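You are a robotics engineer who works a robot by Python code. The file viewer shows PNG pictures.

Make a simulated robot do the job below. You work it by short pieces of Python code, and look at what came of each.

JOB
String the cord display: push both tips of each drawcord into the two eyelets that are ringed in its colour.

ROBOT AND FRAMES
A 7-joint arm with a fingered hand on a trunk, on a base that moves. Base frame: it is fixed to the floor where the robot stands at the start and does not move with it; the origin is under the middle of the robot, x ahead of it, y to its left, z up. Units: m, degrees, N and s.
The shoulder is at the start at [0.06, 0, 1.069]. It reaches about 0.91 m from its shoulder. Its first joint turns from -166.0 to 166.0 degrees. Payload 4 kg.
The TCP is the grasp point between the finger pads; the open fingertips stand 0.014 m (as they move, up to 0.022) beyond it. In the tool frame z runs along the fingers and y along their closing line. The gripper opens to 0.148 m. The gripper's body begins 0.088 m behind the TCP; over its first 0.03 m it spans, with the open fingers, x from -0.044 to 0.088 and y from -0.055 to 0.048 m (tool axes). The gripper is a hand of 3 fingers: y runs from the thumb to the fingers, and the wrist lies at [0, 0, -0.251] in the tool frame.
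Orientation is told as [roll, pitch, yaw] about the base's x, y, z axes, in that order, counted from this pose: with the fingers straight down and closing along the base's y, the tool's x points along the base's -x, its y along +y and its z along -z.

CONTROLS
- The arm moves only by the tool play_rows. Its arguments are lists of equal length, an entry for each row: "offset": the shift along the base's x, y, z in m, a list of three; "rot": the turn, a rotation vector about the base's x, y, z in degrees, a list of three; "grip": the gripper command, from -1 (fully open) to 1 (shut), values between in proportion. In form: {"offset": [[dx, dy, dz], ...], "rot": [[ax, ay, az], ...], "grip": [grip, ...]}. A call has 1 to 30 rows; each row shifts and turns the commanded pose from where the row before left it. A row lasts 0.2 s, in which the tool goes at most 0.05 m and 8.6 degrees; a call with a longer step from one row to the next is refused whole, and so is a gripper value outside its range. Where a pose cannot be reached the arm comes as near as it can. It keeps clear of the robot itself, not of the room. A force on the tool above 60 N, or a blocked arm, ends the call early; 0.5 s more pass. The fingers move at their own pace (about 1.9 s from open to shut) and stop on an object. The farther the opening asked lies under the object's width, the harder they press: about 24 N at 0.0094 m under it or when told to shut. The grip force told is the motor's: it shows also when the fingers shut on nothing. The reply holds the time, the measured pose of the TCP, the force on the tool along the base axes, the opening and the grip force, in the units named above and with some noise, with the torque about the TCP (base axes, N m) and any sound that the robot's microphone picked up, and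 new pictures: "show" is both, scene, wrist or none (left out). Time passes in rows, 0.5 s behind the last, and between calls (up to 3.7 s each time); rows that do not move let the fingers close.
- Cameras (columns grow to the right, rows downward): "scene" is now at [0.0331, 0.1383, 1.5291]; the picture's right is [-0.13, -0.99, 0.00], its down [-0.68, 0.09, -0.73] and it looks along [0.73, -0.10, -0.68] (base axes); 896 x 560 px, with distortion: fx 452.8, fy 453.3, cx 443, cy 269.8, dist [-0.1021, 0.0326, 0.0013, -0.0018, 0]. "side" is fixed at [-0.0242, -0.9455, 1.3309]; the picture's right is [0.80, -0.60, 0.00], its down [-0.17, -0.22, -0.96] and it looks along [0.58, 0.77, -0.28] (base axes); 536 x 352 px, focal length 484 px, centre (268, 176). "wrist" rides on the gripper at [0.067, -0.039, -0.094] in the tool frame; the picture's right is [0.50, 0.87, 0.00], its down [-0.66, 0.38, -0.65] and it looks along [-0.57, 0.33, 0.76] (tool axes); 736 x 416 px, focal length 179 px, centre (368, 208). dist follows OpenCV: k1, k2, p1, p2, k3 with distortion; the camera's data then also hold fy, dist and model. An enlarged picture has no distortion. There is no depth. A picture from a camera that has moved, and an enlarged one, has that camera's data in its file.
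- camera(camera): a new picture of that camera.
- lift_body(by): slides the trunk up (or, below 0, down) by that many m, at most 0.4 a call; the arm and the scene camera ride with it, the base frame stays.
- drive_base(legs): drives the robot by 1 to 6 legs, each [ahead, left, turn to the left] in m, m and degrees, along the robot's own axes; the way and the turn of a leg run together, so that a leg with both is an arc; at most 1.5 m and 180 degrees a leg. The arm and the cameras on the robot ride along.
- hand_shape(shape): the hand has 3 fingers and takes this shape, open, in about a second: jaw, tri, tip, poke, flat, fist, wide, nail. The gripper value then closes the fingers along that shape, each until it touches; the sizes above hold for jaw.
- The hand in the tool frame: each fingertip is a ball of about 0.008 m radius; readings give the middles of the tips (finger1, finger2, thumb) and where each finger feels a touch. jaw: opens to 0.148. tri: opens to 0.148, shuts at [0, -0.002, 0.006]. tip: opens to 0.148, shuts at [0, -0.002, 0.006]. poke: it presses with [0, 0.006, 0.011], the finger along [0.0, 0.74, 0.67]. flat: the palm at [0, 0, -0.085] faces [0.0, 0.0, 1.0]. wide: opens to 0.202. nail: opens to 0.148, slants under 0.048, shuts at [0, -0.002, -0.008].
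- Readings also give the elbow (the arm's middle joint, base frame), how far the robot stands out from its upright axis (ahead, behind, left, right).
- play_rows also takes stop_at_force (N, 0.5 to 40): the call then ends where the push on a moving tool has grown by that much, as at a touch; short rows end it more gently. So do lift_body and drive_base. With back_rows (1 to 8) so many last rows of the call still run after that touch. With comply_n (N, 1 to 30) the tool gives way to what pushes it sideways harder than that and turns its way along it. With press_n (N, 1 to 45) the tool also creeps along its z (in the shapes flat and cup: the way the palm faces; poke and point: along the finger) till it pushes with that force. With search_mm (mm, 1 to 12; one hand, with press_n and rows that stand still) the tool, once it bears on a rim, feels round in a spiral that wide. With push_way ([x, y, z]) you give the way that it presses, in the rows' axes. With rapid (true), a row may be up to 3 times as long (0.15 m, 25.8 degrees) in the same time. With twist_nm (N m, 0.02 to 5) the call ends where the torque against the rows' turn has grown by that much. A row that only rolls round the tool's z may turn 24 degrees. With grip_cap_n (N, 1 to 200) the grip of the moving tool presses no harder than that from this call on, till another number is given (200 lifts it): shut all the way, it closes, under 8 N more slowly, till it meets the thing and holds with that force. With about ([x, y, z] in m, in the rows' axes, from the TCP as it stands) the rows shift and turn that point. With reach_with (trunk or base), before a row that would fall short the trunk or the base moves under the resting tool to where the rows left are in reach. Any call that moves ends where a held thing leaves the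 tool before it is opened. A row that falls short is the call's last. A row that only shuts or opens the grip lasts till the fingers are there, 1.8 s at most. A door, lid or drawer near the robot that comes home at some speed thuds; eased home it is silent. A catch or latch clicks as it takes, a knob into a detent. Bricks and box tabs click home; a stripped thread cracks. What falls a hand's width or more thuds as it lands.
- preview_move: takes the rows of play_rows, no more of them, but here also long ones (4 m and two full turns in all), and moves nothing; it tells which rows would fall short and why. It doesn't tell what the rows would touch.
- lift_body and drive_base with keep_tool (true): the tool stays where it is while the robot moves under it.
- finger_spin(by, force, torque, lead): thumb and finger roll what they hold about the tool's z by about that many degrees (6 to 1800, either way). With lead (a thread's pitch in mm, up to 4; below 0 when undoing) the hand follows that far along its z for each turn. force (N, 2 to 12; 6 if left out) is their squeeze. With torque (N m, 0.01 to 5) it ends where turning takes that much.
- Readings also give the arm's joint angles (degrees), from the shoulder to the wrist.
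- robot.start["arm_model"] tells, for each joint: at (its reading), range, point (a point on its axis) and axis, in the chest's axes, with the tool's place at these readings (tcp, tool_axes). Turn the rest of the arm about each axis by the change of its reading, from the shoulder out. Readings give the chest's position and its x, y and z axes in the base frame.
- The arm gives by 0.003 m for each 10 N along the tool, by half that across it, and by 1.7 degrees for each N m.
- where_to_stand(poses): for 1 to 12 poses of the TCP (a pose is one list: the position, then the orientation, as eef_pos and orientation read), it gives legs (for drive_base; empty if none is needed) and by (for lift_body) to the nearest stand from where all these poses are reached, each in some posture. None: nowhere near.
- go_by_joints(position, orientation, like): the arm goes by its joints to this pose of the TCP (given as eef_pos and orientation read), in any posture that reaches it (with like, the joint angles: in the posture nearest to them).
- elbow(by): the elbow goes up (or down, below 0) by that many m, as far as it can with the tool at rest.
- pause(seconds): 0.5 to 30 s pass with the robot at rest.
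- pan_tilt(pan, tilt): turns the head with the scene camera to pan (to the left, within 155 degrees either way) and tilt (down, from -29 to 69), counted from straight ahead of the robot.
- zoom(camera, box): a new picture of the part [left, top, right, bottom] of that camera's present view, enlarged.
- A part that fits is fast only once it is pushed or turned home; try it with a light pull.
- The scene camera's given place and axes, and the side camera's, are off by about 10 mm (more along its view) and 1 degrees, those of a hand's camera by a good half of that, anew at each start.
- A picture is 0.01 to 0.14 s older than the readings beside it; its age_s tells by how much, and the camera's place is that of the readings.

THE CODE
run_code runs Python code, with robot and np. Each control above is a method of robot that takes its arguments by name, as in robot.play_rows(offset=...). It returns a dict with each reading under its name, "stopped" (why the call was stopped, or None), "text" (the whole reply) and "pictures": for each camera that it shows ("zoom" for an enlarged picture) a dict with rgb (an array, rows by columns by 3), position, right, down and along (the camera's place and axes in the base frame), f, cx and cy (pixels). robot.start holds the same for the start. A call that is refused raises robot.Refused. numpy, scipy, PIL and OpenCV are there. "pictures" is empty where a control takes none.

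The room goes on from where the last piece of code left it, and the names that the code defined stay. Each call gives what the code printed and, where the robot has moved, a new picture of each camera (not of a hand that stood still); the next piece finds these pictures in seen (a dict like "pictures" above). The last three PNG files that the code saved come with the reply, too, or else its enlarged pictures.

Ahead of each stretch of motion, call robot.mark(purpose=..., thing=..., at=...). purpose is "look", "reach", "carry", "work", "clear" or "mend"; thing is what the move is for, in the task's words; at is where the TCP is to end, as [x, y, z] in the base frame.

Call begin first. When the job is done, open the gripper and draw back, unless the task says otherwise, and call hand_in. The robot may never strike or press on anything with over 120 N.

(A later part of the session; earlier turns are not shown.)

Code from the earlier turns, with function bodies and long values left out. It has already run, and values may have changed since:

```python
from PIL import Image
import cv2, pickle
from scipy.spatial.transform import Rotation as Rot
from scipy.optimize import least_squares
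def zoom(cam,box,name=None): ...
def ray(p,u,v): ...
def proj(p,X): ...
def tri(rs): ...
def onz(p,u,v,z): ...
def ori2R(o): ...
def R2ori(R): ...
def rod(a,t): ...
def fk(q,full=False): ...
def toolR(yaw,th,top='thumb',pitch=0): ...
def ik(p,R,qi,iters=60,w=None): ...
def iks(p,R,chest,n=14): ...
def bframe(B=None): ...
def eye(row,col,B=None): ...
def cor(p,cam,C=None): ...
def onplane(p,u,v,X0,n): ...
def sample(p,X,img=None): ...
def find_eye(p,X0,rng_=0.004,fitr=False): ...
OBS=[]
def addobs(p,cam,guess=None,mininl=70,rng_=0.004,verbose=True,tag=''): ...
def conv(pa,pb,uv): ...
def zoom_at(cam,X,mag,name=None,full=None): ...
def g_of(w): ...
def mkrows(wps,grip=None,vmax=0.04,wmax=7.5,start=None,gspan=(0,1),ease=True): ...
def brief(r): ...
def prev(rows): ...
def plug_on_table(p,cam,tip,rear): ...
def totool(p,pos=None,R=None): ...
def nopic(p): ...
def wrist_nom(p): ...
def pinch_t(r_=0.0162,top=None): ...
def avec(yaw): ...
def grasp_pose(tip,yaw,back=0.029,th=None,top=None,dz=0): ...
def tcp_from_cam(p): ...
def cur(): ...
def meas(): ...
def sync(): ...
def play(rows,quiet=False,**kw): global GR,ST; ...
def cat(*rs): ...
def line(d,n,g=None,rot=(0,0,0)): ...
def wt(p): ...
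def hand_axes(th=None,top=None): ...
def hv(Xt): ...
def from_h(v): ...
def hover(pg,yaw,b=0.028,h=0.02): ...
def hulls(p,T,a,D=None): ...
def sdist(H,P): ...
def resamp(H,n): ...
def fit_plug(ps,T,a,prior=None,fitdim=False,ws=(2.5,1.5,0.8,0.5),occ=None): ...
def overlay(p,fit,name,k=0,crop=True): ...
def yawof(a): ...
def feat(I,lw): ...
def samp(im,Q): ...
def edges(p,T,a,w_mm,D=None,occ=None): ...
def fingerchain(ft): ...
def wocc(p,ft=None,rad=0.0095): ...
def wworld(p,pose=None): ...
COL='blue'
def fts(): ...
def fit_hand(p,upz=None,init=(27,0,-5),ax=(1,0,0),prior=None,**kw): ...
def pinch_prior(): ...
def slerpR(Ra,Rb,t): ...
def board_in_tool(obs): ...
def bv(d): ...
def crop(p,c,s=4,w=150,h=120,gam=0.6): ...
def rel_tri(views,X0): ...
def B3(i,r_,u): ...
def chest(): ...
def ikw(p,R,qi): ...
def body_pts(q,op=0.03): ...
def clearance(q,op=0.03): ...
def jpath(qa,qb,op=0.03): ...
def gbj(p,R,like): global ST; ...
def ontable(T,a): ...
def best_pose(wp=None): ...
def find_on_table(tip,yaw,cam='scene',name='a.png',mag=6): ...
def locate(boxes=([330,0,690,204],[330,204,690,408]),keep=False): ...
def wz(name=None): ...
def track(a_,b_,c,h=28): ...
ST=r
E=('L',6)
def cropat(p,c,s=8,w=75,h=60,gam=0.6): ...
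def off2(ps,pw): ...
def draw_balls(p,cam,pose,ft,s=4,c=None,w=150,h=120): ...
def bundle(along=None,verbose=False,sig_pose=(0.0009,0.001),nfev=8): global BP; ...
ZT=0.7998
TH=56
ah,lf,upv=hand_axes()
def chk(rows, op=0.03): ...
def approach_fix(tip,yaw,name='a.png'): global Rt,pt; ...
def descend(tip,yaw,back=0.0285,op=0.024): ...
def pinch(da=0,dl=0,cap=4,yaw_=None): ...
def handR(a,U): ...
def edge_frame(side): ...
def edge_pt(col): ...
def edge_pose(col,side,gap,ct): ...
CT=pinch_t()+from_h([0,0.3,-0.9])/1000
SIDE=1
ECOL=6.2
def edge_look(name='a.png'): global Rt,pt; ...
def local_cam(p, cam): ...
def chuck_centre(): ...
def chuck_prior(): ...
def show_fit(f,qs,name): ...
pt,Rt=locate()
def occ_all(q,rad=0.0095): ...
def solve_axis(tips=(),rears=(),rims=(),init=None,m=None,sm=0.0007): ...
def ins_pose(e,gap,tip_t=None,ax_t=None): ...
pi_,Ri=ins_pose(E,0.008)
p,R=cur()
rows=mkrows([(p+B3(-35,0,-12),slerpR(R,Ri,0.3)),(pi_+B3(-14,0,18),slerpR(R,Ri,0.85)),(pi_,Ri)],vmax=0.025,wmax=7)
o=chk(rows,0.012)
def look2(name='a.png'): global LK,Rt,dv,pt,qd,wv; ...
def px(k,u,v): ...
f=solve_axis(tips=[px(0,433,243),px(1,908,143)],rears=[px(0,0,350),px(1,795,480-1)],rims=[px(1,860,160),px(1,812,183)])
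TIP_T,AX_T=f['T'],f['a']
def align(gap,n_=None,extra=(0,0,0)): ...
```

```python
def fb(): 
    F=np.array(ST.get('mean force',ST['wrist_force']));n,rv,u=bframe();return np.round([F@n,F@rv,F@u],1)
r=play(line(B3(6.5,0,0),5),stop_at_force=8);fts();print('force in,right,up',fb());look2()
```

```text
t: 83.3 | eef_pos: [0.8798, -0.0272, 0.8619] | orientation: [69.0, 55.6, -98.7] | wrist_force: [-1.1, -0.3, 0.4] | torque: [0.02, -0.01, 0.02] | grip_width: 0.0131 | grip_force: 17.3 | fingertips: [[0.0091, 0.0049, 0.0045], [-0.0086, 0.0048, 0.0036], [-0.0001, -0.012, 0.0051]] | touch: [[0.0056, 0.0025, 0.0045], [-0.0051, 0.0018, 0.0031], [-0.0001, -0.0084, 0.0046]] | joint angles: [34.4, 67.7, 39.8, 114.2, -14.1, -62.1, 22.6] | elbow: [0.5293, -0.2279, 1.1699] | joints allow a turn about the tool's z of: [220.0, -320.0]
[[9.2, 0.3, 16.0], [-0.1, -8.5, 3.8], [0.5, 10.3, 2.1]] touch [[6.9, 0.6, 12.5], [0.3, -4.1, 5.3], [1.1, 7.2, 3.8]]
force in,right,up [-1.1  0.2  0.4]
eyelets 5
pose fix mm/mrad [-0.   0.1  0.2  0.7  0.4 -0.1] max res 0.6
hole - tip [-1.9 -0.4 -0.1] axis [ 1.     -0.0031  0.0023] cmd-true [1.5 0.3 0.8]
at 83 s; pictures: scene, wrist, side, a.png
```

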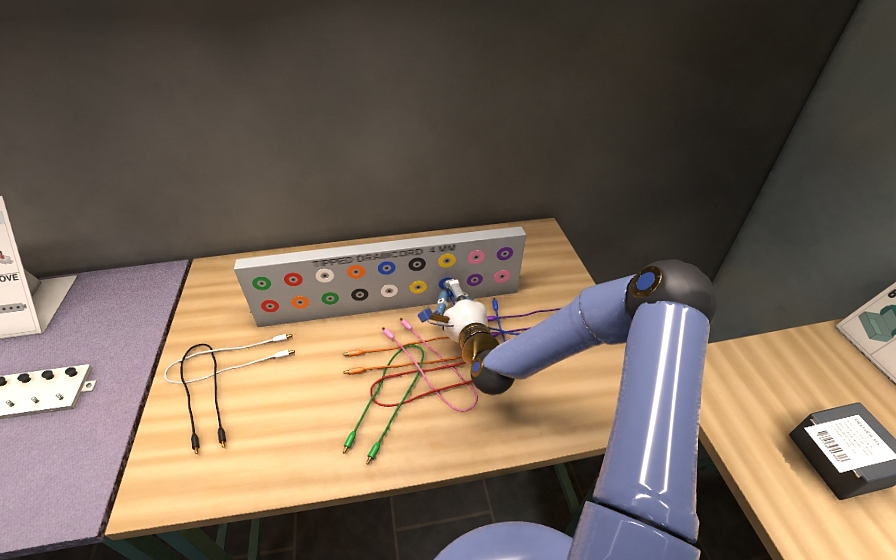

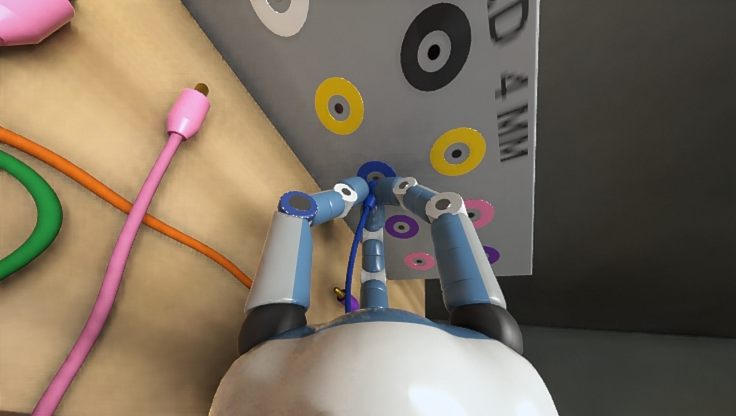

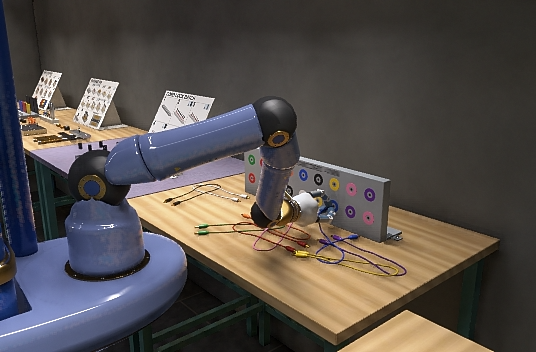

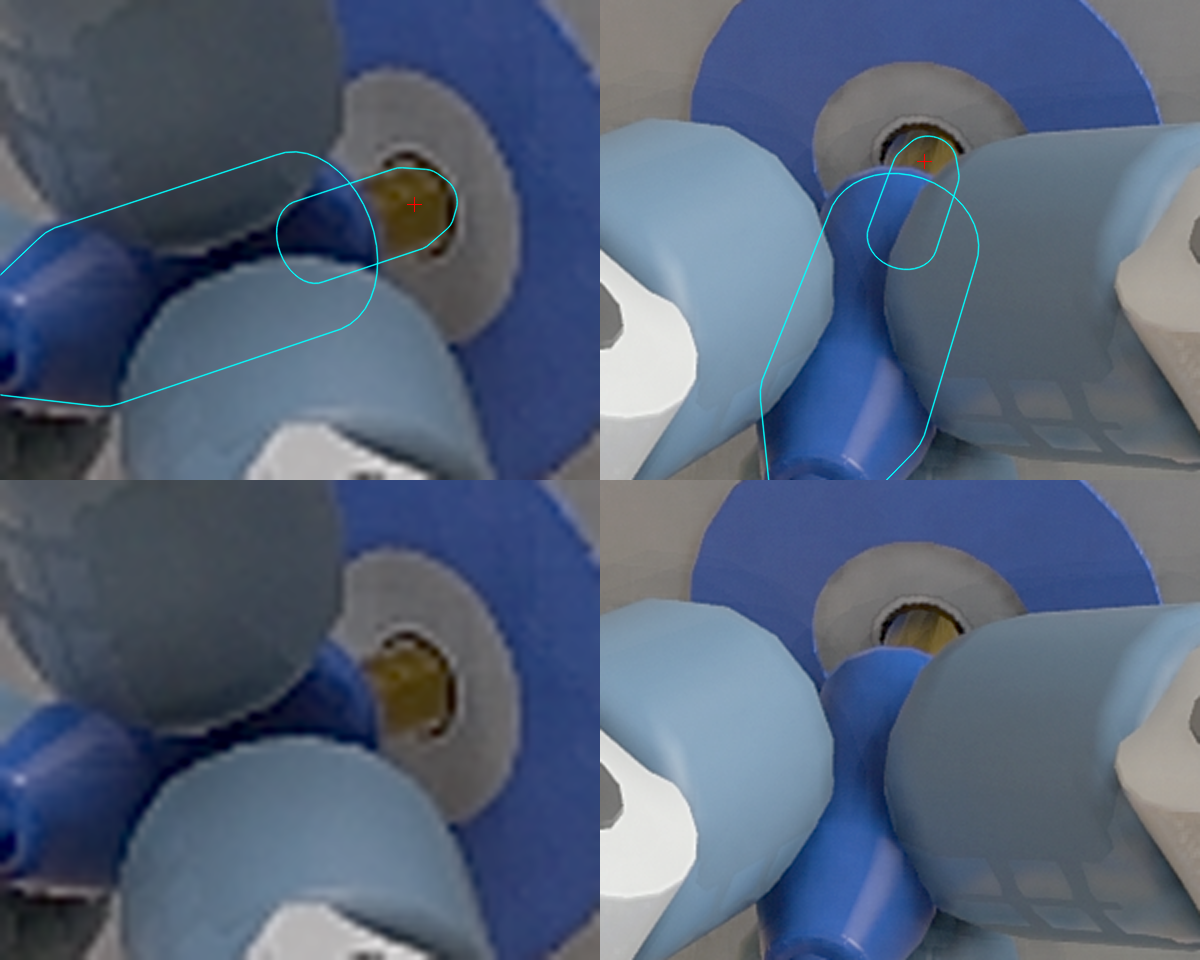

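```python
r=play(line(B3(4,0,0),3),stop_at_force=10);fts();print('force in,right,up',fb());look2('b.png')
if not r['stopped']:
    r=play(line(B3(4,0,0),3),stop_at_force=10);fts();print('force in,right,up',fb());look2()
```

```text
t: 84.4 | eef_pos: [0.8847, -0.0261, 0.8617] | orientation: [69.0, 55.6, -98.7] | wrist_force: [-2.2, 0.2, -0.5] | torque: [0.02, 0.02, 0.0] | grip_width: 0.0138 | grip_force: 23.8 | fingertips: [[0.0082, 0.005, 0.0038], [-0.0086, 0.0048, 0.0036], [0.0003, -0.0118, 0.0042]] | touch: [[0.0037, 0.0018, 0.0041], [-0.0049, 0.0019, 0.0038], [-0.0003, -0.0063, 0.0032]] | joint angles: [34.2, 67.7, 39.8, 113.6, -13.9, -61.6, 22.7] | elbow: [0.5306, -0.2312, 1.1737] | joints allow a turn about the tool's z of: [220.0, -320.0]
[[8.2, -0.2, 15.8], [-0.1, -8.5, 3.8], [0.0, 10.4, 2.9]] touch [[5.4, 0.3, 11.1], [1.0, -4.1, 5.1], [0.5, 5.3, 5.3]]
force in,right,up [-2.2 -0.3 -0.5]
eyelets 5
pose fix mm/mrad [ 1.3 -0.8 -0.1  0.   0.2  1.1] max res 0.9
hole - tip [-5.2 -0.5 -0.8] axis [ 1.     -0.0015  0.0016] cmd-true [2.2 0.3 0.1]
t: 85.3 | eef_pos: [0.8863, -0.0255, 0.8621] | orientation: [69.0, 55.8, -98.8] | wrist_force: [-5.7, -0.4, 0.8] | torque: [0.01, -0.01, 0.02] | grip_width: 0.014 | grip_force: 24.1 | fingertips: [[0.0082, 0.005, 0.0038], [-0.0086, 0.0048, 0.0036], [0.0003, -0.0118, 0.0042]] | touch: [[0.0034, 0.0014, 0.0041], [-0.0053, 0.002, 0.0035], [0.0001, -0.007, 0.0031]] | joint angles: [34.0, 67.8, 39.8, 113.0, -13.9, -61.1, 22.7] | elbow: [0.5323, -0.2296, 1.1704] | joints allow a turn about the tool's z of: [220.0, -320.0]
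[[8.2, -0.2, 15.8], [-0.1, -8.5, 3.8], [0.0, 10.4, 2.9]] touch [[5.2, 0.5, 10.7], [0.6, -4.4, 5.0], [0.4, 6.1, 5.4]]
force in,right,up [-5.7  0.1  0.8]
eyelets 6
pose fix mm/mrad [-0.3 -0.4 -0.4 -0.4  1.2  1.4] max res 0.8
hole - tip [-7.5 -0.4 -0.6] axis [ 1.     -0.0027  0.0009] cmd-true [3.9 0.3 0.3]
at 85 s; pictures: scene, wrist, side, b.png, a.png
```

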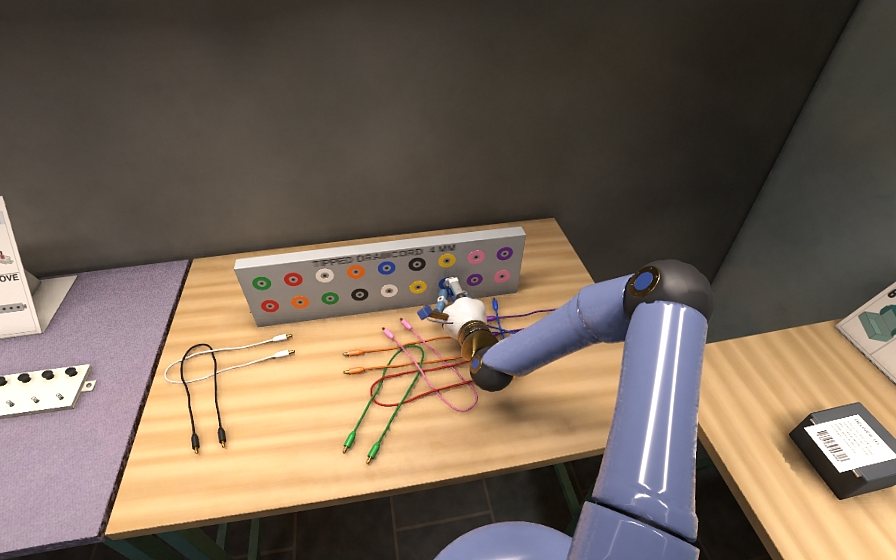

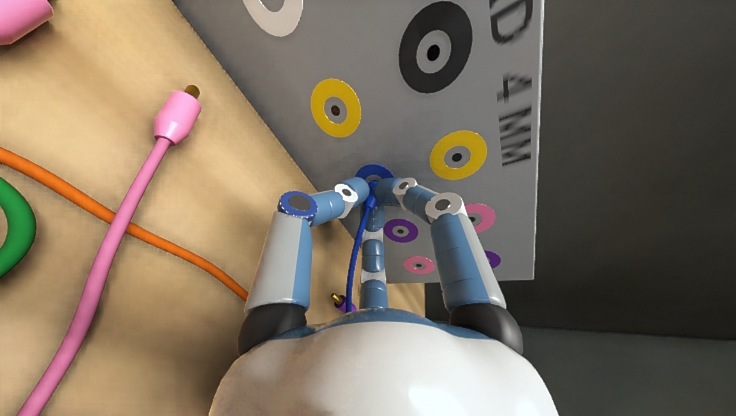

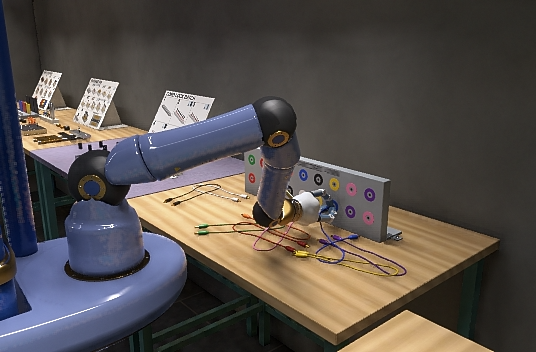

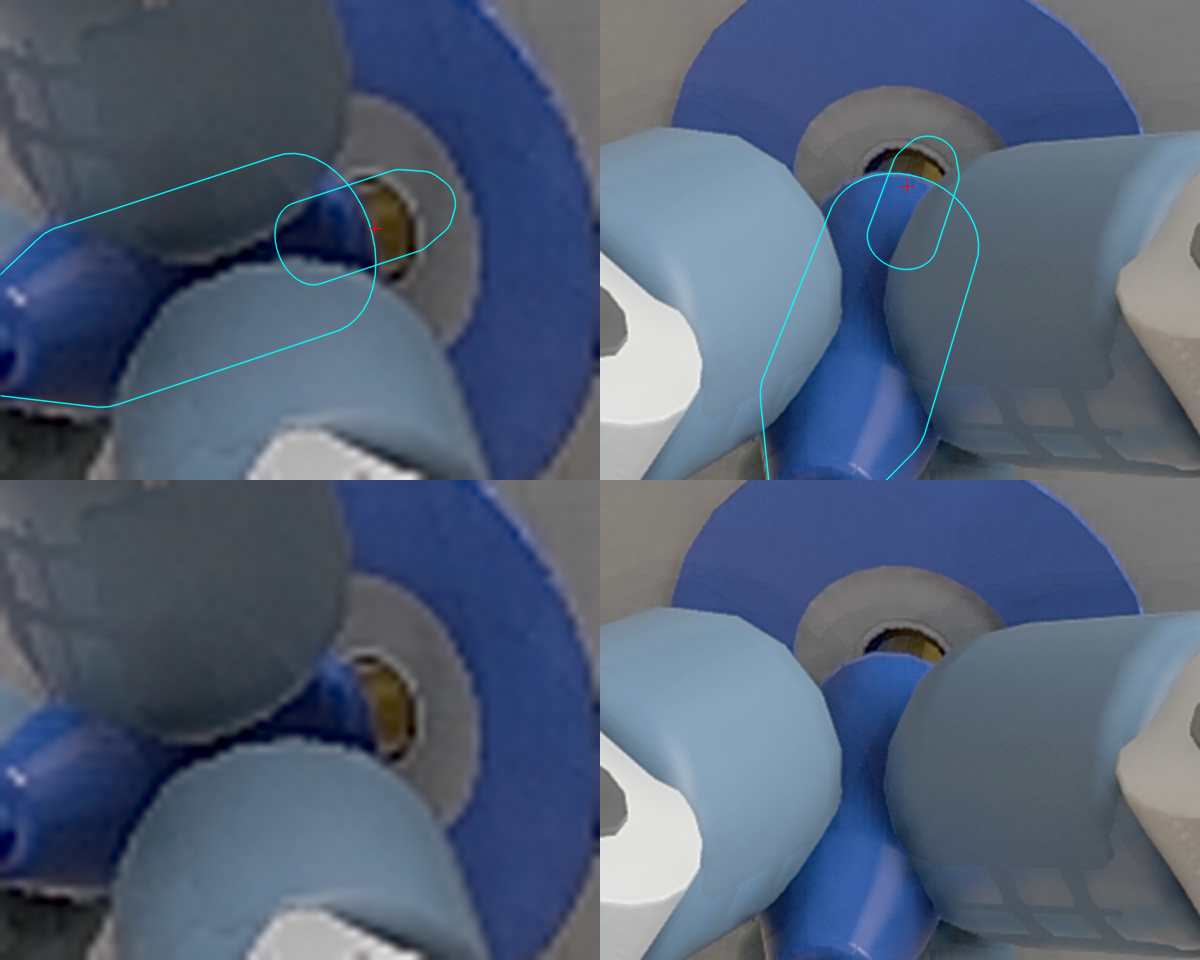

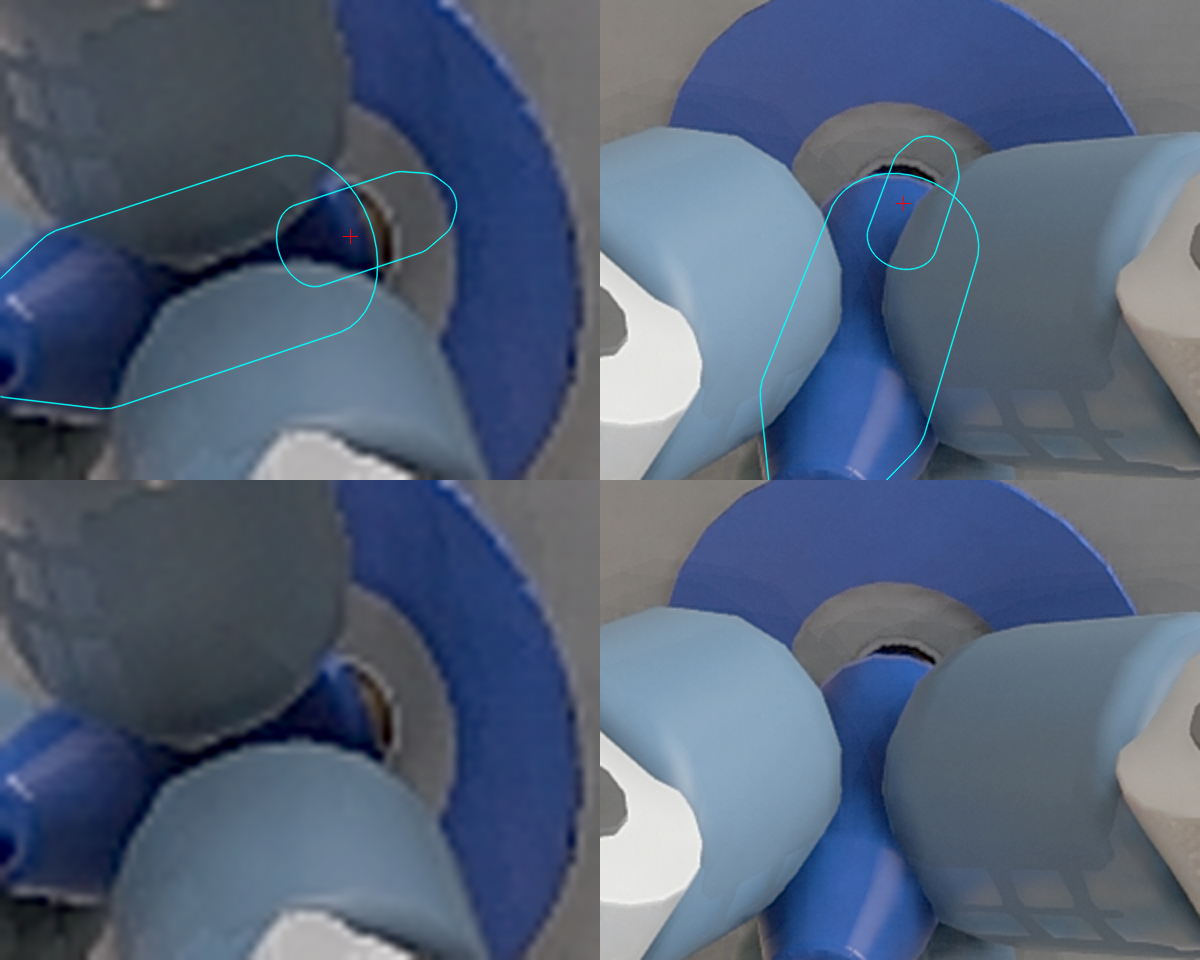

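```python
r=play(line(B3(4,0,0),3),stop_at_force=12);fts();print('force in,right,up',fb());look2('b.png')
if not r['stopped']:
    r=play(line(B3(4,0,0),3),stop_at_force=10);fts();print('force in,right,up',fb());look2()
```

```text
t: 86.3 | eef_pos: [0.8917, -0.0249, 0.8616] | orientation: [68.9, 55.7, -98.9] | wrist_force: [-7.3, -1.5, 0.6] | torque: [-0.01, -0.01, -0.02] | grip_width: 0.0141 | grip_force: 24.2 | fingertips: [[0.0079, 0.0042, 0.0023], [-0.0086, 0.0048, 0.0036], [0.0003, -0.0118, 0.0042]] | touch: [[0.0037, 0.0018, 0.0042], [-0.0051, 0.0016, 0.0032], [0.0001, -0.0069, 0.0034]] | joint angles: [33.6, 68.0, 39.9, 111.9, -13.7, -60.5, 22.8] | elbow: [0.5339, -0.2254, 1.1676] | joints allow a turn about the tool's z of: [220.0, -320.0] | heard: snap
[[6.6, 0.3, 16.1], [-0.1, -8.5, 3.8], [0.0, 10.4, 2.9]] touch [[5.5, 0.3, 11.0], [0.4, -3.9, 5.2], [0.7, 6.0, 5.3]]
force in,right,up [-7.4  1.1  0.6]
eyelets 6
pose fix mm/mrad [ 0.1 -0.2 -0.1 -0.9  0.7  2.6] max res 0.9
hole - tip [-12.6   0.1  -0.3] axis [ 1.     -0.0018  0.0005] cmd-true [2.8 0.9 0.6]
t: 87.4 | eef_pos: [0.8915, -0.0247, 0.8617] | orientation: [68.7, 55.6, -99.0] | wrist_force: [-12.9, -2.2, -1.5] | torque: [-0.02, -0.02, -0.03] | grip_width: 0.014 | grip_force: 24.0 | fingertips: [[0.0079, 0.0042, 0.0023], [-0.0086, 0.0048, 0.0036], [0.0003, -0.0118, 0.0042]] | touch: [[0.0045, 0.0017, 0.0044], [-0.005, 0.0024, 0.0039], [-0.0004, -0.0079, 0.0032]] | joint angles: [33.5, 68.0, 39.9, 111.7, -13.5, -60.2, 22.8] | elbow: [0.5339, -0.2254, 1.1676] | joints allow a turn about the tool's z of: [220.0, -320.0]
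[[6.6, 0.3, 16.1], [-0.1, -8.5, 3.8], [0.0, 10.4, 2.9]] touch [[6.0, 0.8, 11.4], [1.2, -4.6, 5.2], [-0.0, 6.6, 4.6]]
force in,right,up [-13.    1.4  -1.5]
eyelets 6
pose fix mm/mrad [ 0.2 -0.5 -0.3  1.7  0.7  0.8] max res 1.0
hole - tip [-13.3   0.3  -0.3] axis [ 1.     -0.0015 -0.0023] cmd-true [6.1 1.1 0.4]
at 87 s; pictures: scene, wrist, side, b.png, a.png
```

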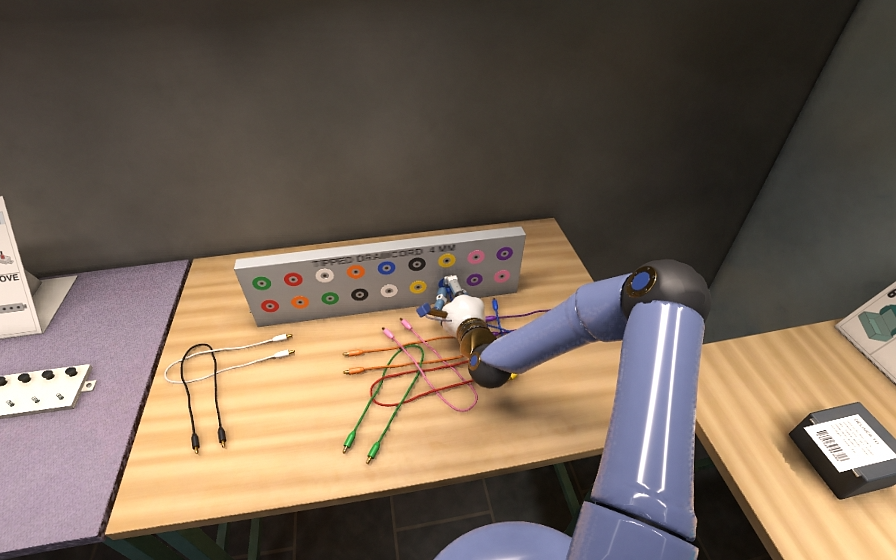

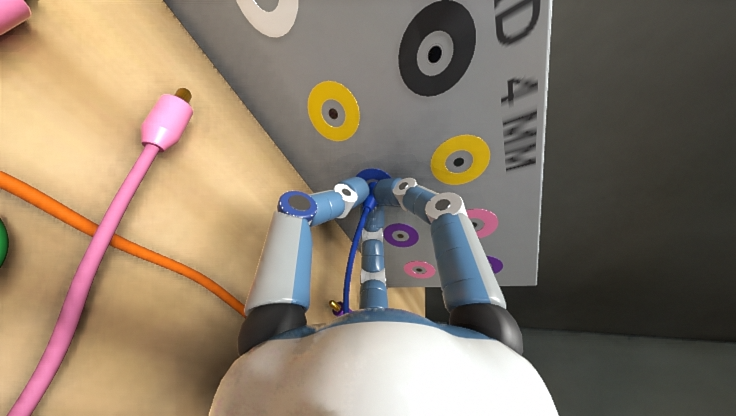

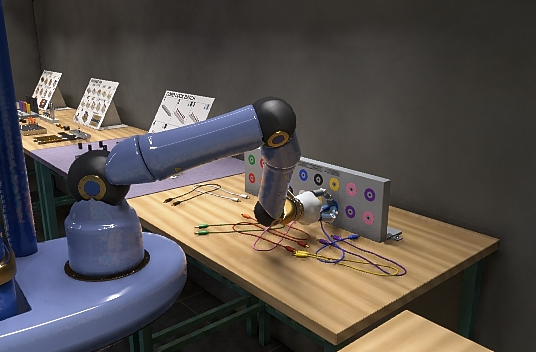

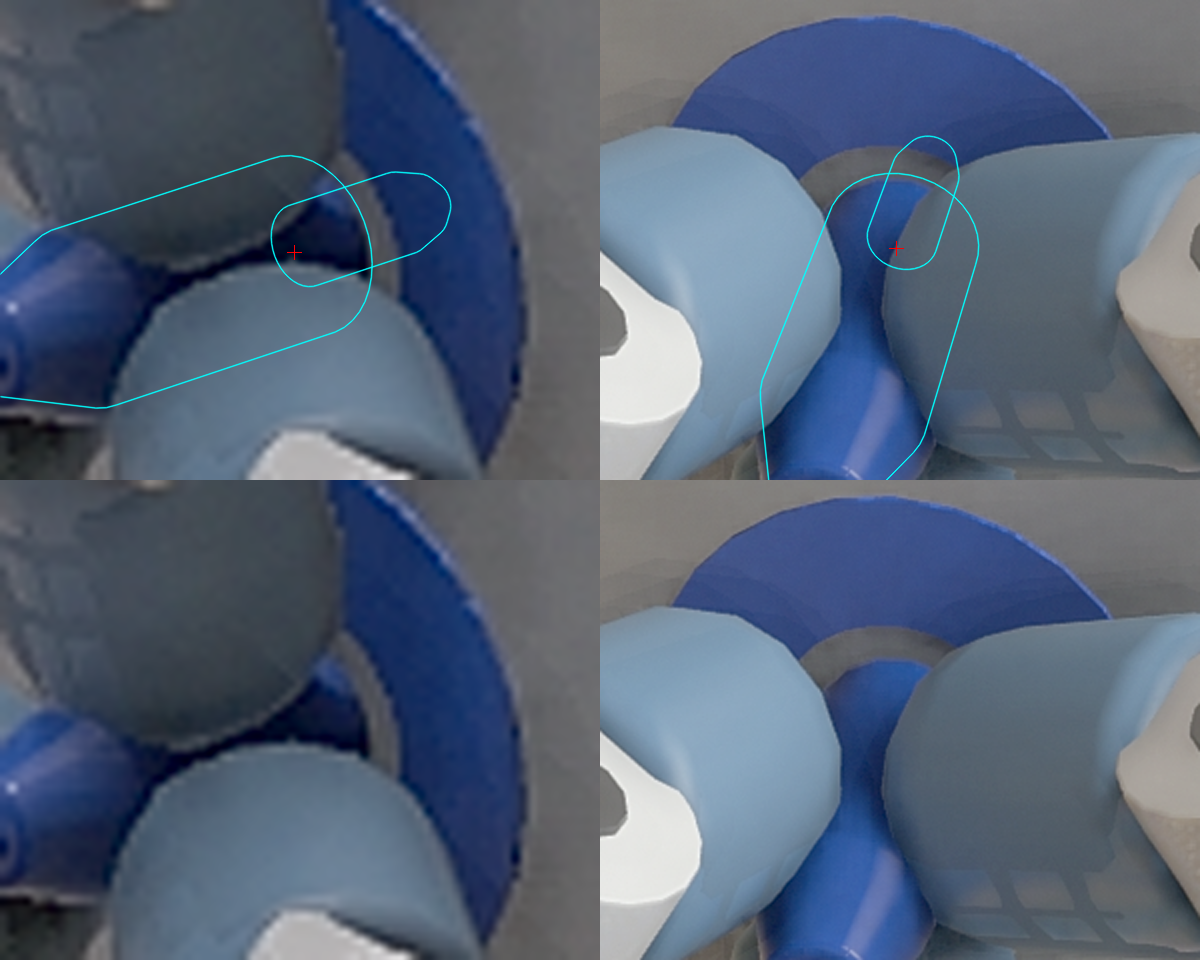

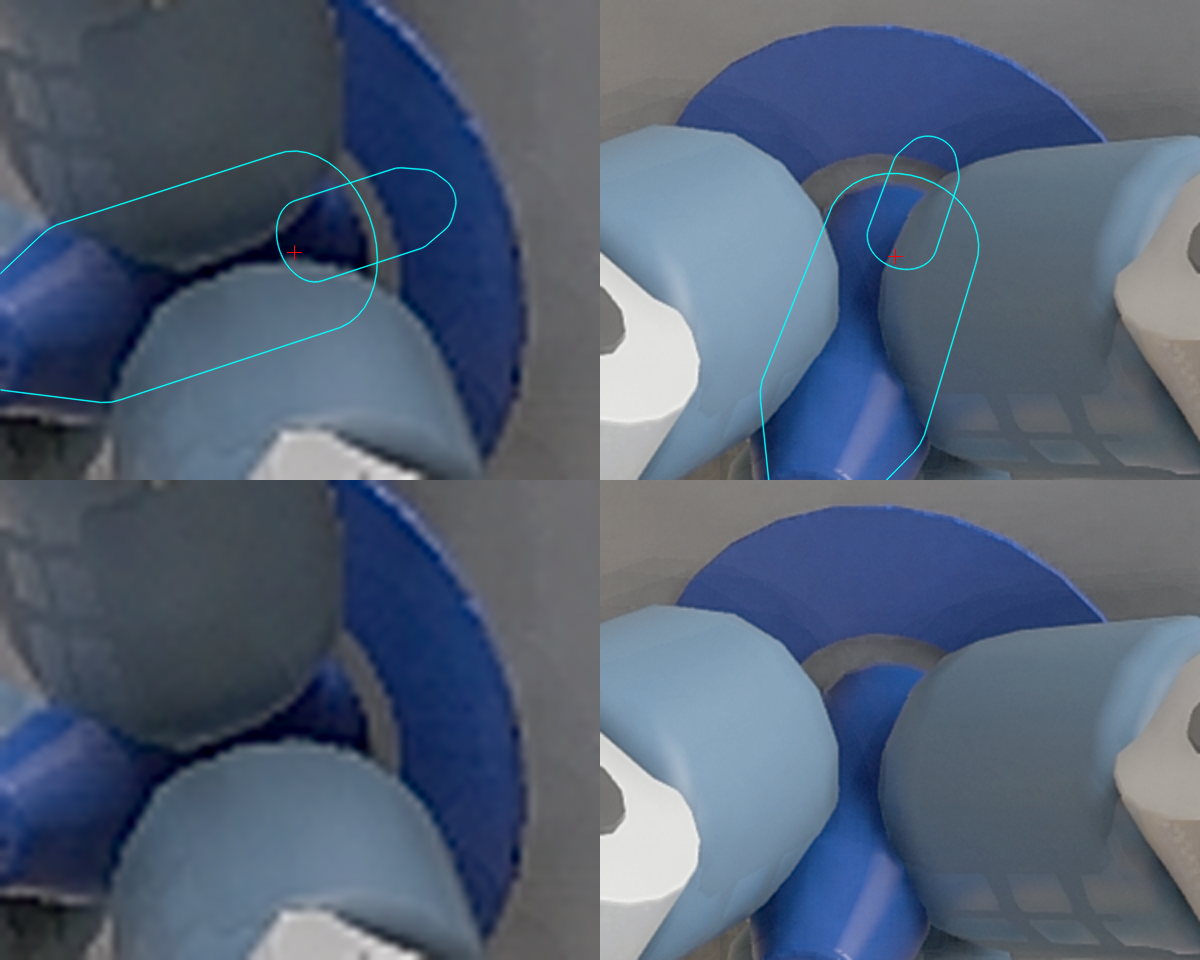

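```python
r=play(line(B3(-8.3,-0.6,0),3));print('force in,right,up',fb());pt,Rt=locate();print('hole - tip',bv(eye(*E)-pt-Rt@TIP_T))
robot.mark(purpose='clear',thing='blue drawcord tip',at=(cur()[0]+B3(-70,0,50)).tolist())
p,R=cur()
r=play(cat(line(B3(1,0,0),1,g_of(0.02)),line([0,0,0],1,g_of(0.03))));fts()
```

```text
t: 88.5 | eef_pos: [0.8906, -0.0264, 0.8622] | orientation: [69.0, 55.8, -98.9] | wrist_force: [2.6, -1.4, -0.1] | torque: [0.04, -0.01, -0.02] | grip_width: 0.0134 | grip_force: 23.7 | fingertips: [[0.0079, 0.005, 0.0039], [-0.0086, 0.0048, 0.0036], [0.0003, -0.0118, 0.0042]] | touch: [[0.0044, 0.0019, 0.0054], [-0.0048, 0.0009, 0.0041], [-0.0003, -0.0077, 0.0042]] | joint angles: [34.1, 68.3, 40.4, 112.3, -13.6, -60.9, 22.1] | elbow: [0.5288, -0.2307, 1.1697] | joints allow a turn about the tool's z of: [220.0, -320.0]
force in,right,up [ 2.5  1.6 -0.1]
eyelets 6
pose fix mm/mrad [ 0.4  0.2 -0.3  1.3  0.5  1.8] max res 0.7
hole - tip [-12.    0.1  -0.6]
t: 89.7 | eef_pos: [0.8891, -0.0247, 0.8617] | orientation: [69.0, 55.7, -98.9] | wrist_force: [-0.4, -0.2, 0.6] | torque: [0.02, -0.02, 0.0] | grip_width: 0.0307 | grip_force: 0.1 | fingertips: [[0.0186, 0.0112, 0.0056], [-0.0204, 0.0118, 0.0049], [0.0003, -0.0224, 0.0057]] | joint angles: [34.0, 68.4, 40.4, 112.3, -13.6, -60.9, 22.0] | elbow: [0.5324, -0.2256, 1.1699] | joints allow a turn about the tool's z of: [220.0, -320.0]
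[[16.5, -0.4, 24.8], [-2.8, -20.4, -2.5], [-1.7, 19.5, -2.3]] touch []
at 90 s; pictures: scene, wrist, side, 311_zoom.png, 312_zoom.png
```

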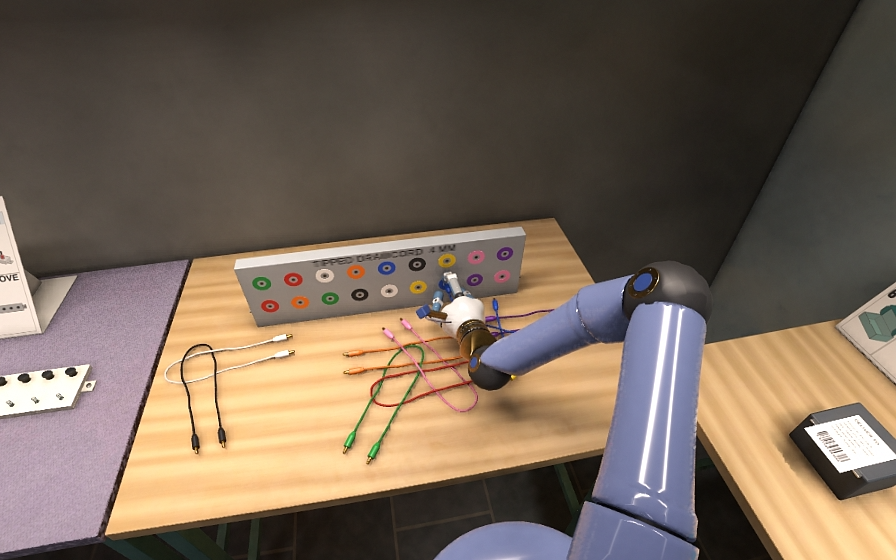

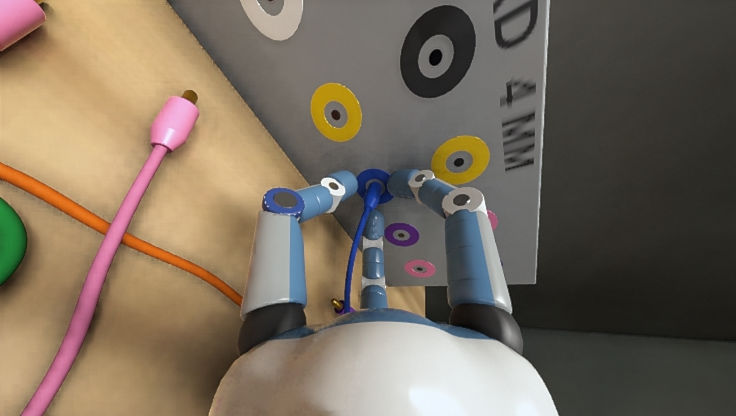

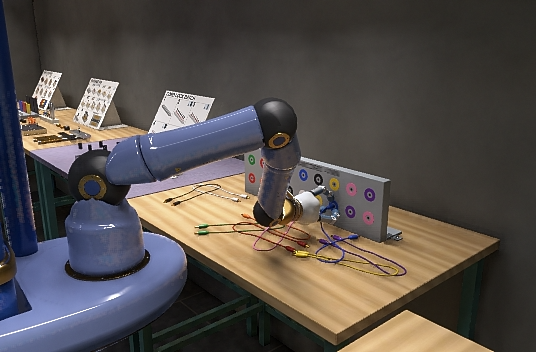

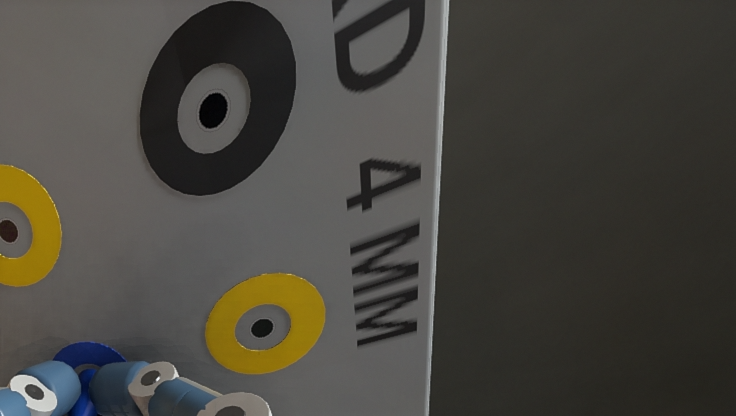

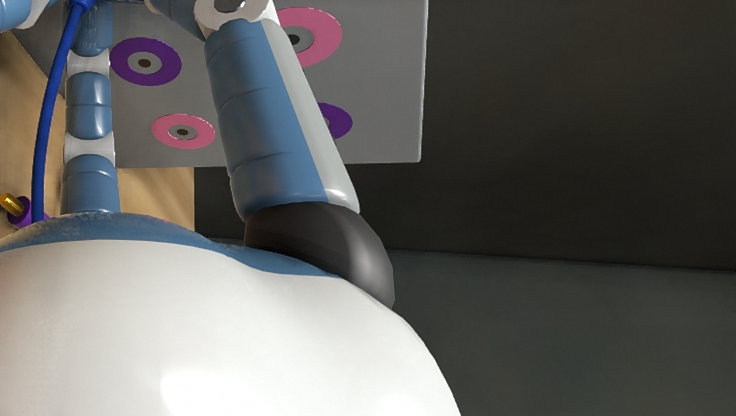

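```python
d30=zoom_at('side',[0.80,-0.15,0.8],4,'a.png');s30=zoom_at('scene',[0.82,-0.18,0.8],5,'b.png')
```

```text
at 90 s; pictures: a.png, b.png
```

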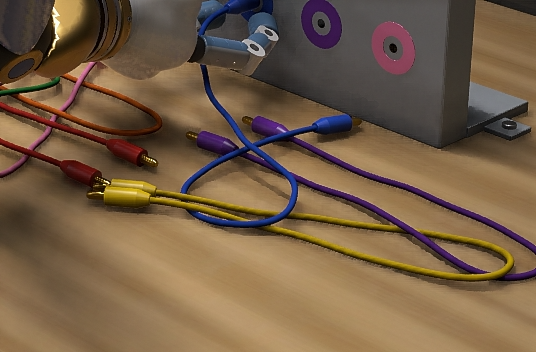

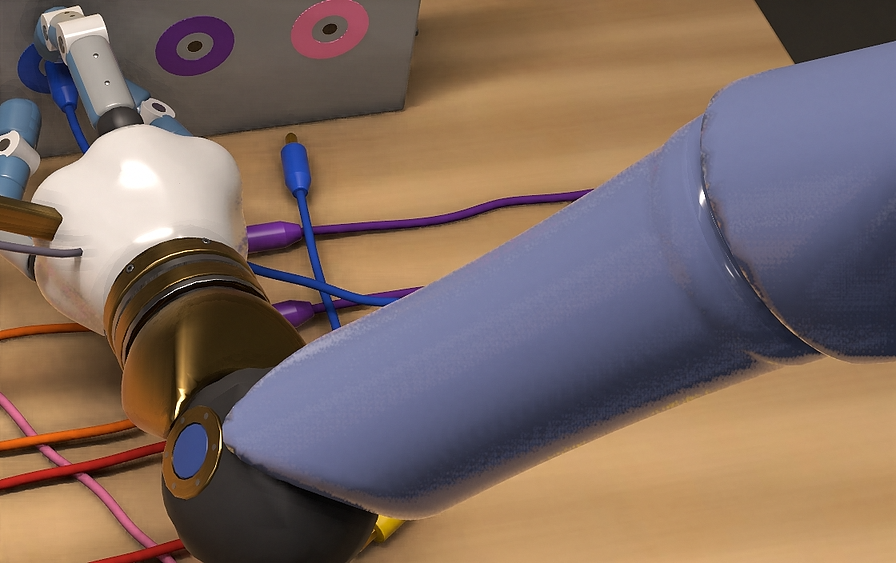

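```python
ZB=0.9683;DIM=np.array([0.0123,0.0193,0.0078,0.0055,0.003,0.00252]);DONE=[('L',6)]
def setTH(t):
    global TH,ah,lf,upv
    TH=t;ah,lf,upv=hand_axes()
def brief(r):
    ex=[l for l in r['text'].split('\n') if l.startswith(('heard','stopped')) or 'short' in l]
    print('t',r['t'],'tcp',r['eef_pos'],'F',r['wrist_force'],'grip',r['grip_width'],r['grip_force'],'q',np.round(r['joint angles']).astype(int).tolist(),*[e[:110] for e in ex])
def fts(): print('  tips',[np.round(hv(np.array(f))).astype(int).tolist() for f in ST['fingertips']],'touch',[np.round(hv(np.array(f))).astype(int).tolist() if isinstance(f,(list,tuple)) else None for f in ST.get('touch',[])])
def ntouch(): return sum(isinstance(f,(list,tuple)) for f in ST.get('touch',[]))
def board_in_tool(obs):
    p0,R0_=best_pose(obs[0]['p'])
    def res(x):
        p=p0+x[:3]/1000;R=Rot.from_rotvec(x[3:]/1000).as_matrix()@R0_;out=[x[:3]/2.5,x[3:]/2.5]
        for o in obs:
            q=wt(o['p']);X=(np.array([eye(*e) for e in o['e']])-p)@R
            out.append(((proj(q,X)-o['uv'])/q['f']*np.linalg.norm(X-q['position'],axis=1)[:,None]).ravel()/0.00015)
        return np.concatenate(out)
    s=least_squares(res,np.zeros(6),loss='cauchy',f_scale=3)
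    if np.abs(s.x[:3]).max()>2.5 or np.abs(s.fun[6:]).max()>4:print('  pose fix',s.x.round(1),'max res',np.abs(s.fun[6:]).max().round(1))
    return p0+s.x[:3]/1000,Rot.from_rotvec(s.x[3:]/1000).as_matrix()@R0_
def best_pose(wp=None):
    wp=wp or robot.camera(camera='wrist')['pictures']['wrist']
    pc,Rc=tcp_from_cam(wp);pm_,Rm=meas()
    return (pc+pm_)/2,Rot.from_matrix([Rc,Rm]).mean().as_matrix()
def locate(boxes=([330,0,690,204],[330,204,690,408],[60,0,420,204],[60,170,420,374])):
    global NE
    k=len(OBS)
    for b in boxes: addobs(zoom('wrist',b),'wrist',rng_=0.004,verbose=False,mininl=78)
    obs=OBS[k:];del OBS[k:];NE=len({e for o in obs for e in o['e']})
    if NE<3:print('  only',NE,'eyelets')
    return board_in_tool(obs) if NE>=2 else best_pose()
class Halt(Exception): pass
def must(c,msg):
    if not c: raise Halt(msg)
def go(rows,minb=0.008,mint=0.004,op=0.03,**kw):
    o=chk(rows,op);must(o[:,0].min()>minb and o[:,1].min()>mint,'clearance %s'%o[:,:2].round(3).T)
    for i in range(0,1):
        pv=robot.preview_move(**{k:v[:30] for k,v in rows.items()});must('every row is in reach' in pv['text'],pv['text'])
    r=play(rows,**kw);must(not r['stopped'],'stopped');return r
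def to_hover(tip,yaw,via=(),hz=0.02,clear=True):
    pg,Rg=grasp_pose(tip,yaw,back=0.0285);p,R=cur();h=hover(pg,yaw,h=hz)
    robot.mark(purpose='reach',thing=COL+' drawcord tip',at=pg.tolist())
    w=[(p+B3(-30,0,28),slerpR(R,Rg,0.05))] if clear else []
    w+=list(via)+[(h+[0,0,0.035]-0.012*avec(yaw),slerpR(R,Rg,0.93) if not via else Rg),(h,Rg)]
    return go(mkrows(w,g_of(0.028),vmax=0.035,wmax=7.5),minb=0.003)
def approach_fix(tip,yaw,name='a.png'):
    global pt,Rt
    pt,Rt=locate();zz=zoom_at('wrist',np.r_[tip[:2],ZT+0.0055]-0.02*avec(yaw),6);pc=wworld(zz,(pt,Rt))
    f=fit_plug([pc],np.r_[tip[:2],ZT+0.0055],avec(yaw),prior=ontable,ws=(4,3,2,1.2,0.7,0.5));Image.fromarray(overlay(pc,f,None)[::2,::2]).save(name)
    print('tip',f['T'],'shift',((f['T']-tip)*1000).round(1),'yaw %.1f pitch %.1f'%(yawof(f['a']),np.degrees(np.arcsin(f['a'][2]))),f['n'],f['inl'],'cmd-true',((cur()[0]-pt)*1000).round(1));return f
def table_plug(p_,cam,tp,rr_,name=None):
    A,B,y_,L=plug_on_table(p_,cam,tp,rr_);pc=local_cam(p_,cam) if cam!='wrist' else cor(p_,cam)
    f=fit_plug([pc],(A+B)/2+0.0195*avec(y_),A-B,prior=ontable,ws=(2,1.2,0.7,0.5));print(COL,f['T'],'yaw %.1f'%yawof(f['a']),'(click %.1f, len %.1f)'%(y_,L*1000),f['n'],f['inl'])
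    if name:overlay(pc,f,name)
    return f['T'],yawof(f['a'])
COL='blue';tip,yaw=table_plug(s30,'scene',(290,134),(301,192))
setTH(54);sync()
to_hover(tip,yaw)
f=approach_fix(tip,yaw)
```

```text
blue [ 0.9088 -0.1313  0.8049] yaw -5.3 (click -4.1, len 36.1) 123 97
rows 7 clear board 0.014 table 0.015 ik True q end [ 37.  54.  38. 116.  19. -40.  17.]
t 91.6 tcp [0.857, -0.1263, 0.8375] F [-0.5, 0.2, -0.1] grip 0.0266 0.1 q [37, 54, 38, 115, 19, -40, 17]
tip [ 0.909  -0.131   0.8052] shift [0.2 0.3 0.3] yaw -2.3 pitch -0.2 90 73 cmd-true [-3.4 -0.3  0.1]
at 92 s; pictures: scene, wrist, side, a.png
```

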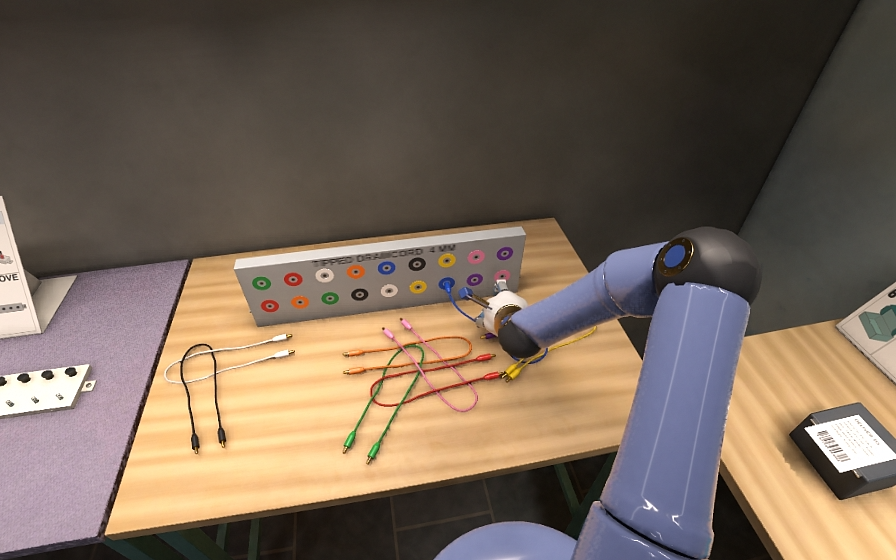

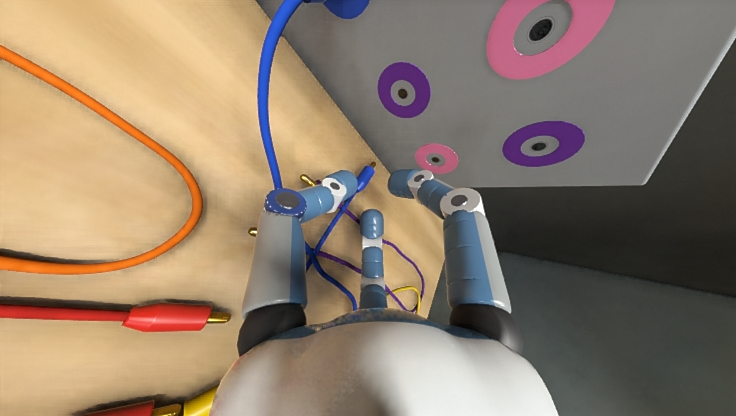

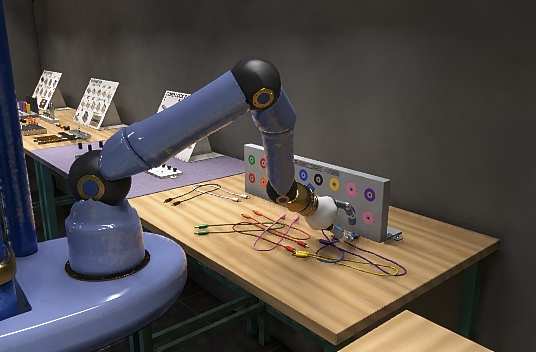

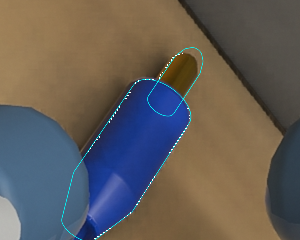

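```python
def descend(tip,yaw,back=0.0285,op=0.024,dz=0.0028):
    pg,Rg=grasp_pose(tip,yaw,back=back,dz=dz);e=(cur()[0]-pt)*0.5;e[2]=0;pg=pg+e
    rows=cat(mkrows([(pg+[0,0,0.011]-0.008*avec(yaw),Rg),(pg+[0,0,0.003],Rg)],vmax=0.005),line([0,0,-0.008],8,g_of(op)))
    r=play(rows,stop_at_force=3);d=(cur()[0]-pg)*1000;print('  dz at touch',d[2].round(1));fts();must(r['stopped'] and -4<d[2]<2.2,'touch height');return r
def pick(f,cap=4):
    tip,yaw=f['T'],yawof(f['a']);descend(tip,yaw);pinch_step(cap)
def pinch_step(cap=4):
    w=wz();g=fit_hand(w,-0.0050,init=(28.5,0,-5));Image.fromarray(overlay(g['q'],g,None)[::2,::2]).save('p.png')
    h=hv(g['T']);lat=hv(g['T']-g['a']*0.028)[1];must(abs(h[0]-28.5)<5 and abs(lat)<4 and g['n']>40,'plug off')
    r=pinch(h[0]-29.3,lat*0.8,cap);must(ntouch()==2 and ST['grip_force']>2,'pinch')
def to_edge(col,side,via=None,out=48):
    global SIDE,ECOL,CT
    SIDE,ECOL=side,col;CT=pinch_t()+from_h([0,0.3,-0.9])/1000
    pe,Re=edge_pose(col,side,0.008,CT);p,R=cur();robot.mark(purpose='carry',thing=COL+' drawcord tip',at=pe.tolist())
    gap=(eye('L',4)-p)@bframe()[0];p1=p+[0,0,0.022]+B3(-max(0,0.05-gap)*400,0,0)
    w=[(p+[0,0,0.008],R),(p1,slerpR(R,Re,0.03))]+(list(via) if via is not None else [(pe+B3(-out,0,-55)+0.25*((p-pe)@bframe()[1])*bframe()[1],slerpR(R,Re,0.55))])+[(pe+B3(-24,0,8),slerpR(R,Re,0.94)),(pe,Re)]
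    go(mkrows(w,vmax=0.028,wmax=6.5),minb=0.004,mint=-0.01,op=0.012);fts();must(ntouch()>=2,'lost')
def seat():
    global pt,Rt
    a,U=edge_frame(SIDE);L=np.cross(U,a);pt,Rt=locate();ft=np.array(ST['fingertips']);lat=(hv(ft[1])[1]+hv(ft[2])[1])/2000
    ct=pinch_t()+from_h([0,lat*0.6,-0.0009]);d=pt+Rt@ct-edge_pt(ECOL);dl,du=d@L,d@U;print('  edge: left %.1f up %.1f'%(dl*1000,du*1000));must(abs(dl)<0.007 and 0.008<du<0.02,'edge')
    robot.mark(purpose='work',thing=COL+' drawcord tip, seated in the fingers on the board edge',at=(cur()[0]-(du+0.002)*U).tolist())
    r=play(cat(line(-dl*L*0.85-(du-0.008)*U,2),line(-0.011*U,7)),stop_at_force=10);fts()
    pt,Rt=locate();d=pt+Rt@ct-edge_pt(ECOL);F=np.array(ST['wrist_force']);print('  pressed: left %.1f up %.1f force %.1f %.1f'%(d@L*1000,d@U*1000,F@L,F@U));must(ntouch()==3,'not seated')
    robot.mark(purpose='carry',thing=COL+' drawcord tip',at=(eye(*E)-0.03*bframe()[0]).tolist())
    r=play(line(0.014*U,2));fts();must(ntouch()==3,'not seated')
    t=np.array([hv(np.array(x)) for x in ST['touch']]);ft=np.array([hv(np.array(x)) for x in ST['fingertips']]);must((t[1:,2]-ft[1:,2]).mean()>0.5,'not past the neck')
E=('U',4)
pick(f)
to_edge(5.3,1)
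```

```text
t 94.8 tcp [0.8783, -0.1302, 0.8197] F [0.7, 0.4, 2.6] grip 0.0238 0.1 q [37, 58, 37, 109, 15, -35, 16] stopped in row 13: the force on the tool changed by as much as was asked; the commanded pose now lies on the r
cmd [ 0.8784 -0.13    0.8219]
  dz at touch 1.4
  tips [[16, 0, 22], [-1, -17, -2], [-1, 17, -2]] touch [None, None, [-34, 34, 0]]
tip [28.5  1.2 -5. ] at 27 [ 1.5  0.  -5. ] yaw 2.6 pitch -0.0 97 65 
t 96.6 tcp [0.8776, -0.1284, 0.8175] F [0.7, 1.8, 6.7] grip 0.0168 4.0 q [37, 58, 37, 109, 15, -35, 16]
  tips [[9, 0, 16], [0, -10, 4], [0, 12, 2]] touch [None, [0, -6, 1], [-34, 31, 4]]
rows 18 clear board 0.010 table 0.013 ik True q end [ 48.  96. 103.  74. -51.  55. -42.]
t 98.1 tcp [0.8603, -0.1123, 0.8728] F [0.2, -0.6, 0.8] grip 0.0032 0.1 q [46, 54, 43, 116, -5, -32, 15] stopped in row 6: the held thing left the tool; the commanded pose is now the measured one
cmd [ 0.8608 -0.1136  0.8731]
Traceback (most recent call last):
  File "code77", line 31, in <module>
    to_edge(5.3,1)
    ~~~~~~~^^^^^^^
  File "code77", line 18, in to_edge
    go(mkrows(w,vmax=0.028,wmax=6.5),minb=0.004,mint=-0.01,op=0.012);fts();must(ntouch()>=2,'lost')
    ~~^^^^^^^^^^^^^^^^^^^^^^^^^^^^^^^^^^^^^^^^^^^^^^^^^^^^^^^^^^^^^^
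  File "code76", line 40, in go
    r=play(rows,**kw);must(not r['stopped'],'stopped');return r
                      ~~~~^^^^^^^^^^^^^^^^^^^^^^^^^^^^
  File "code76", line 35, in must
    if not c: raise Halt(msg)
              ^^^^^^^^^^^^^^^
Halt: stopped
at 98 s; pictures: scene, wrist, side, p.png
```

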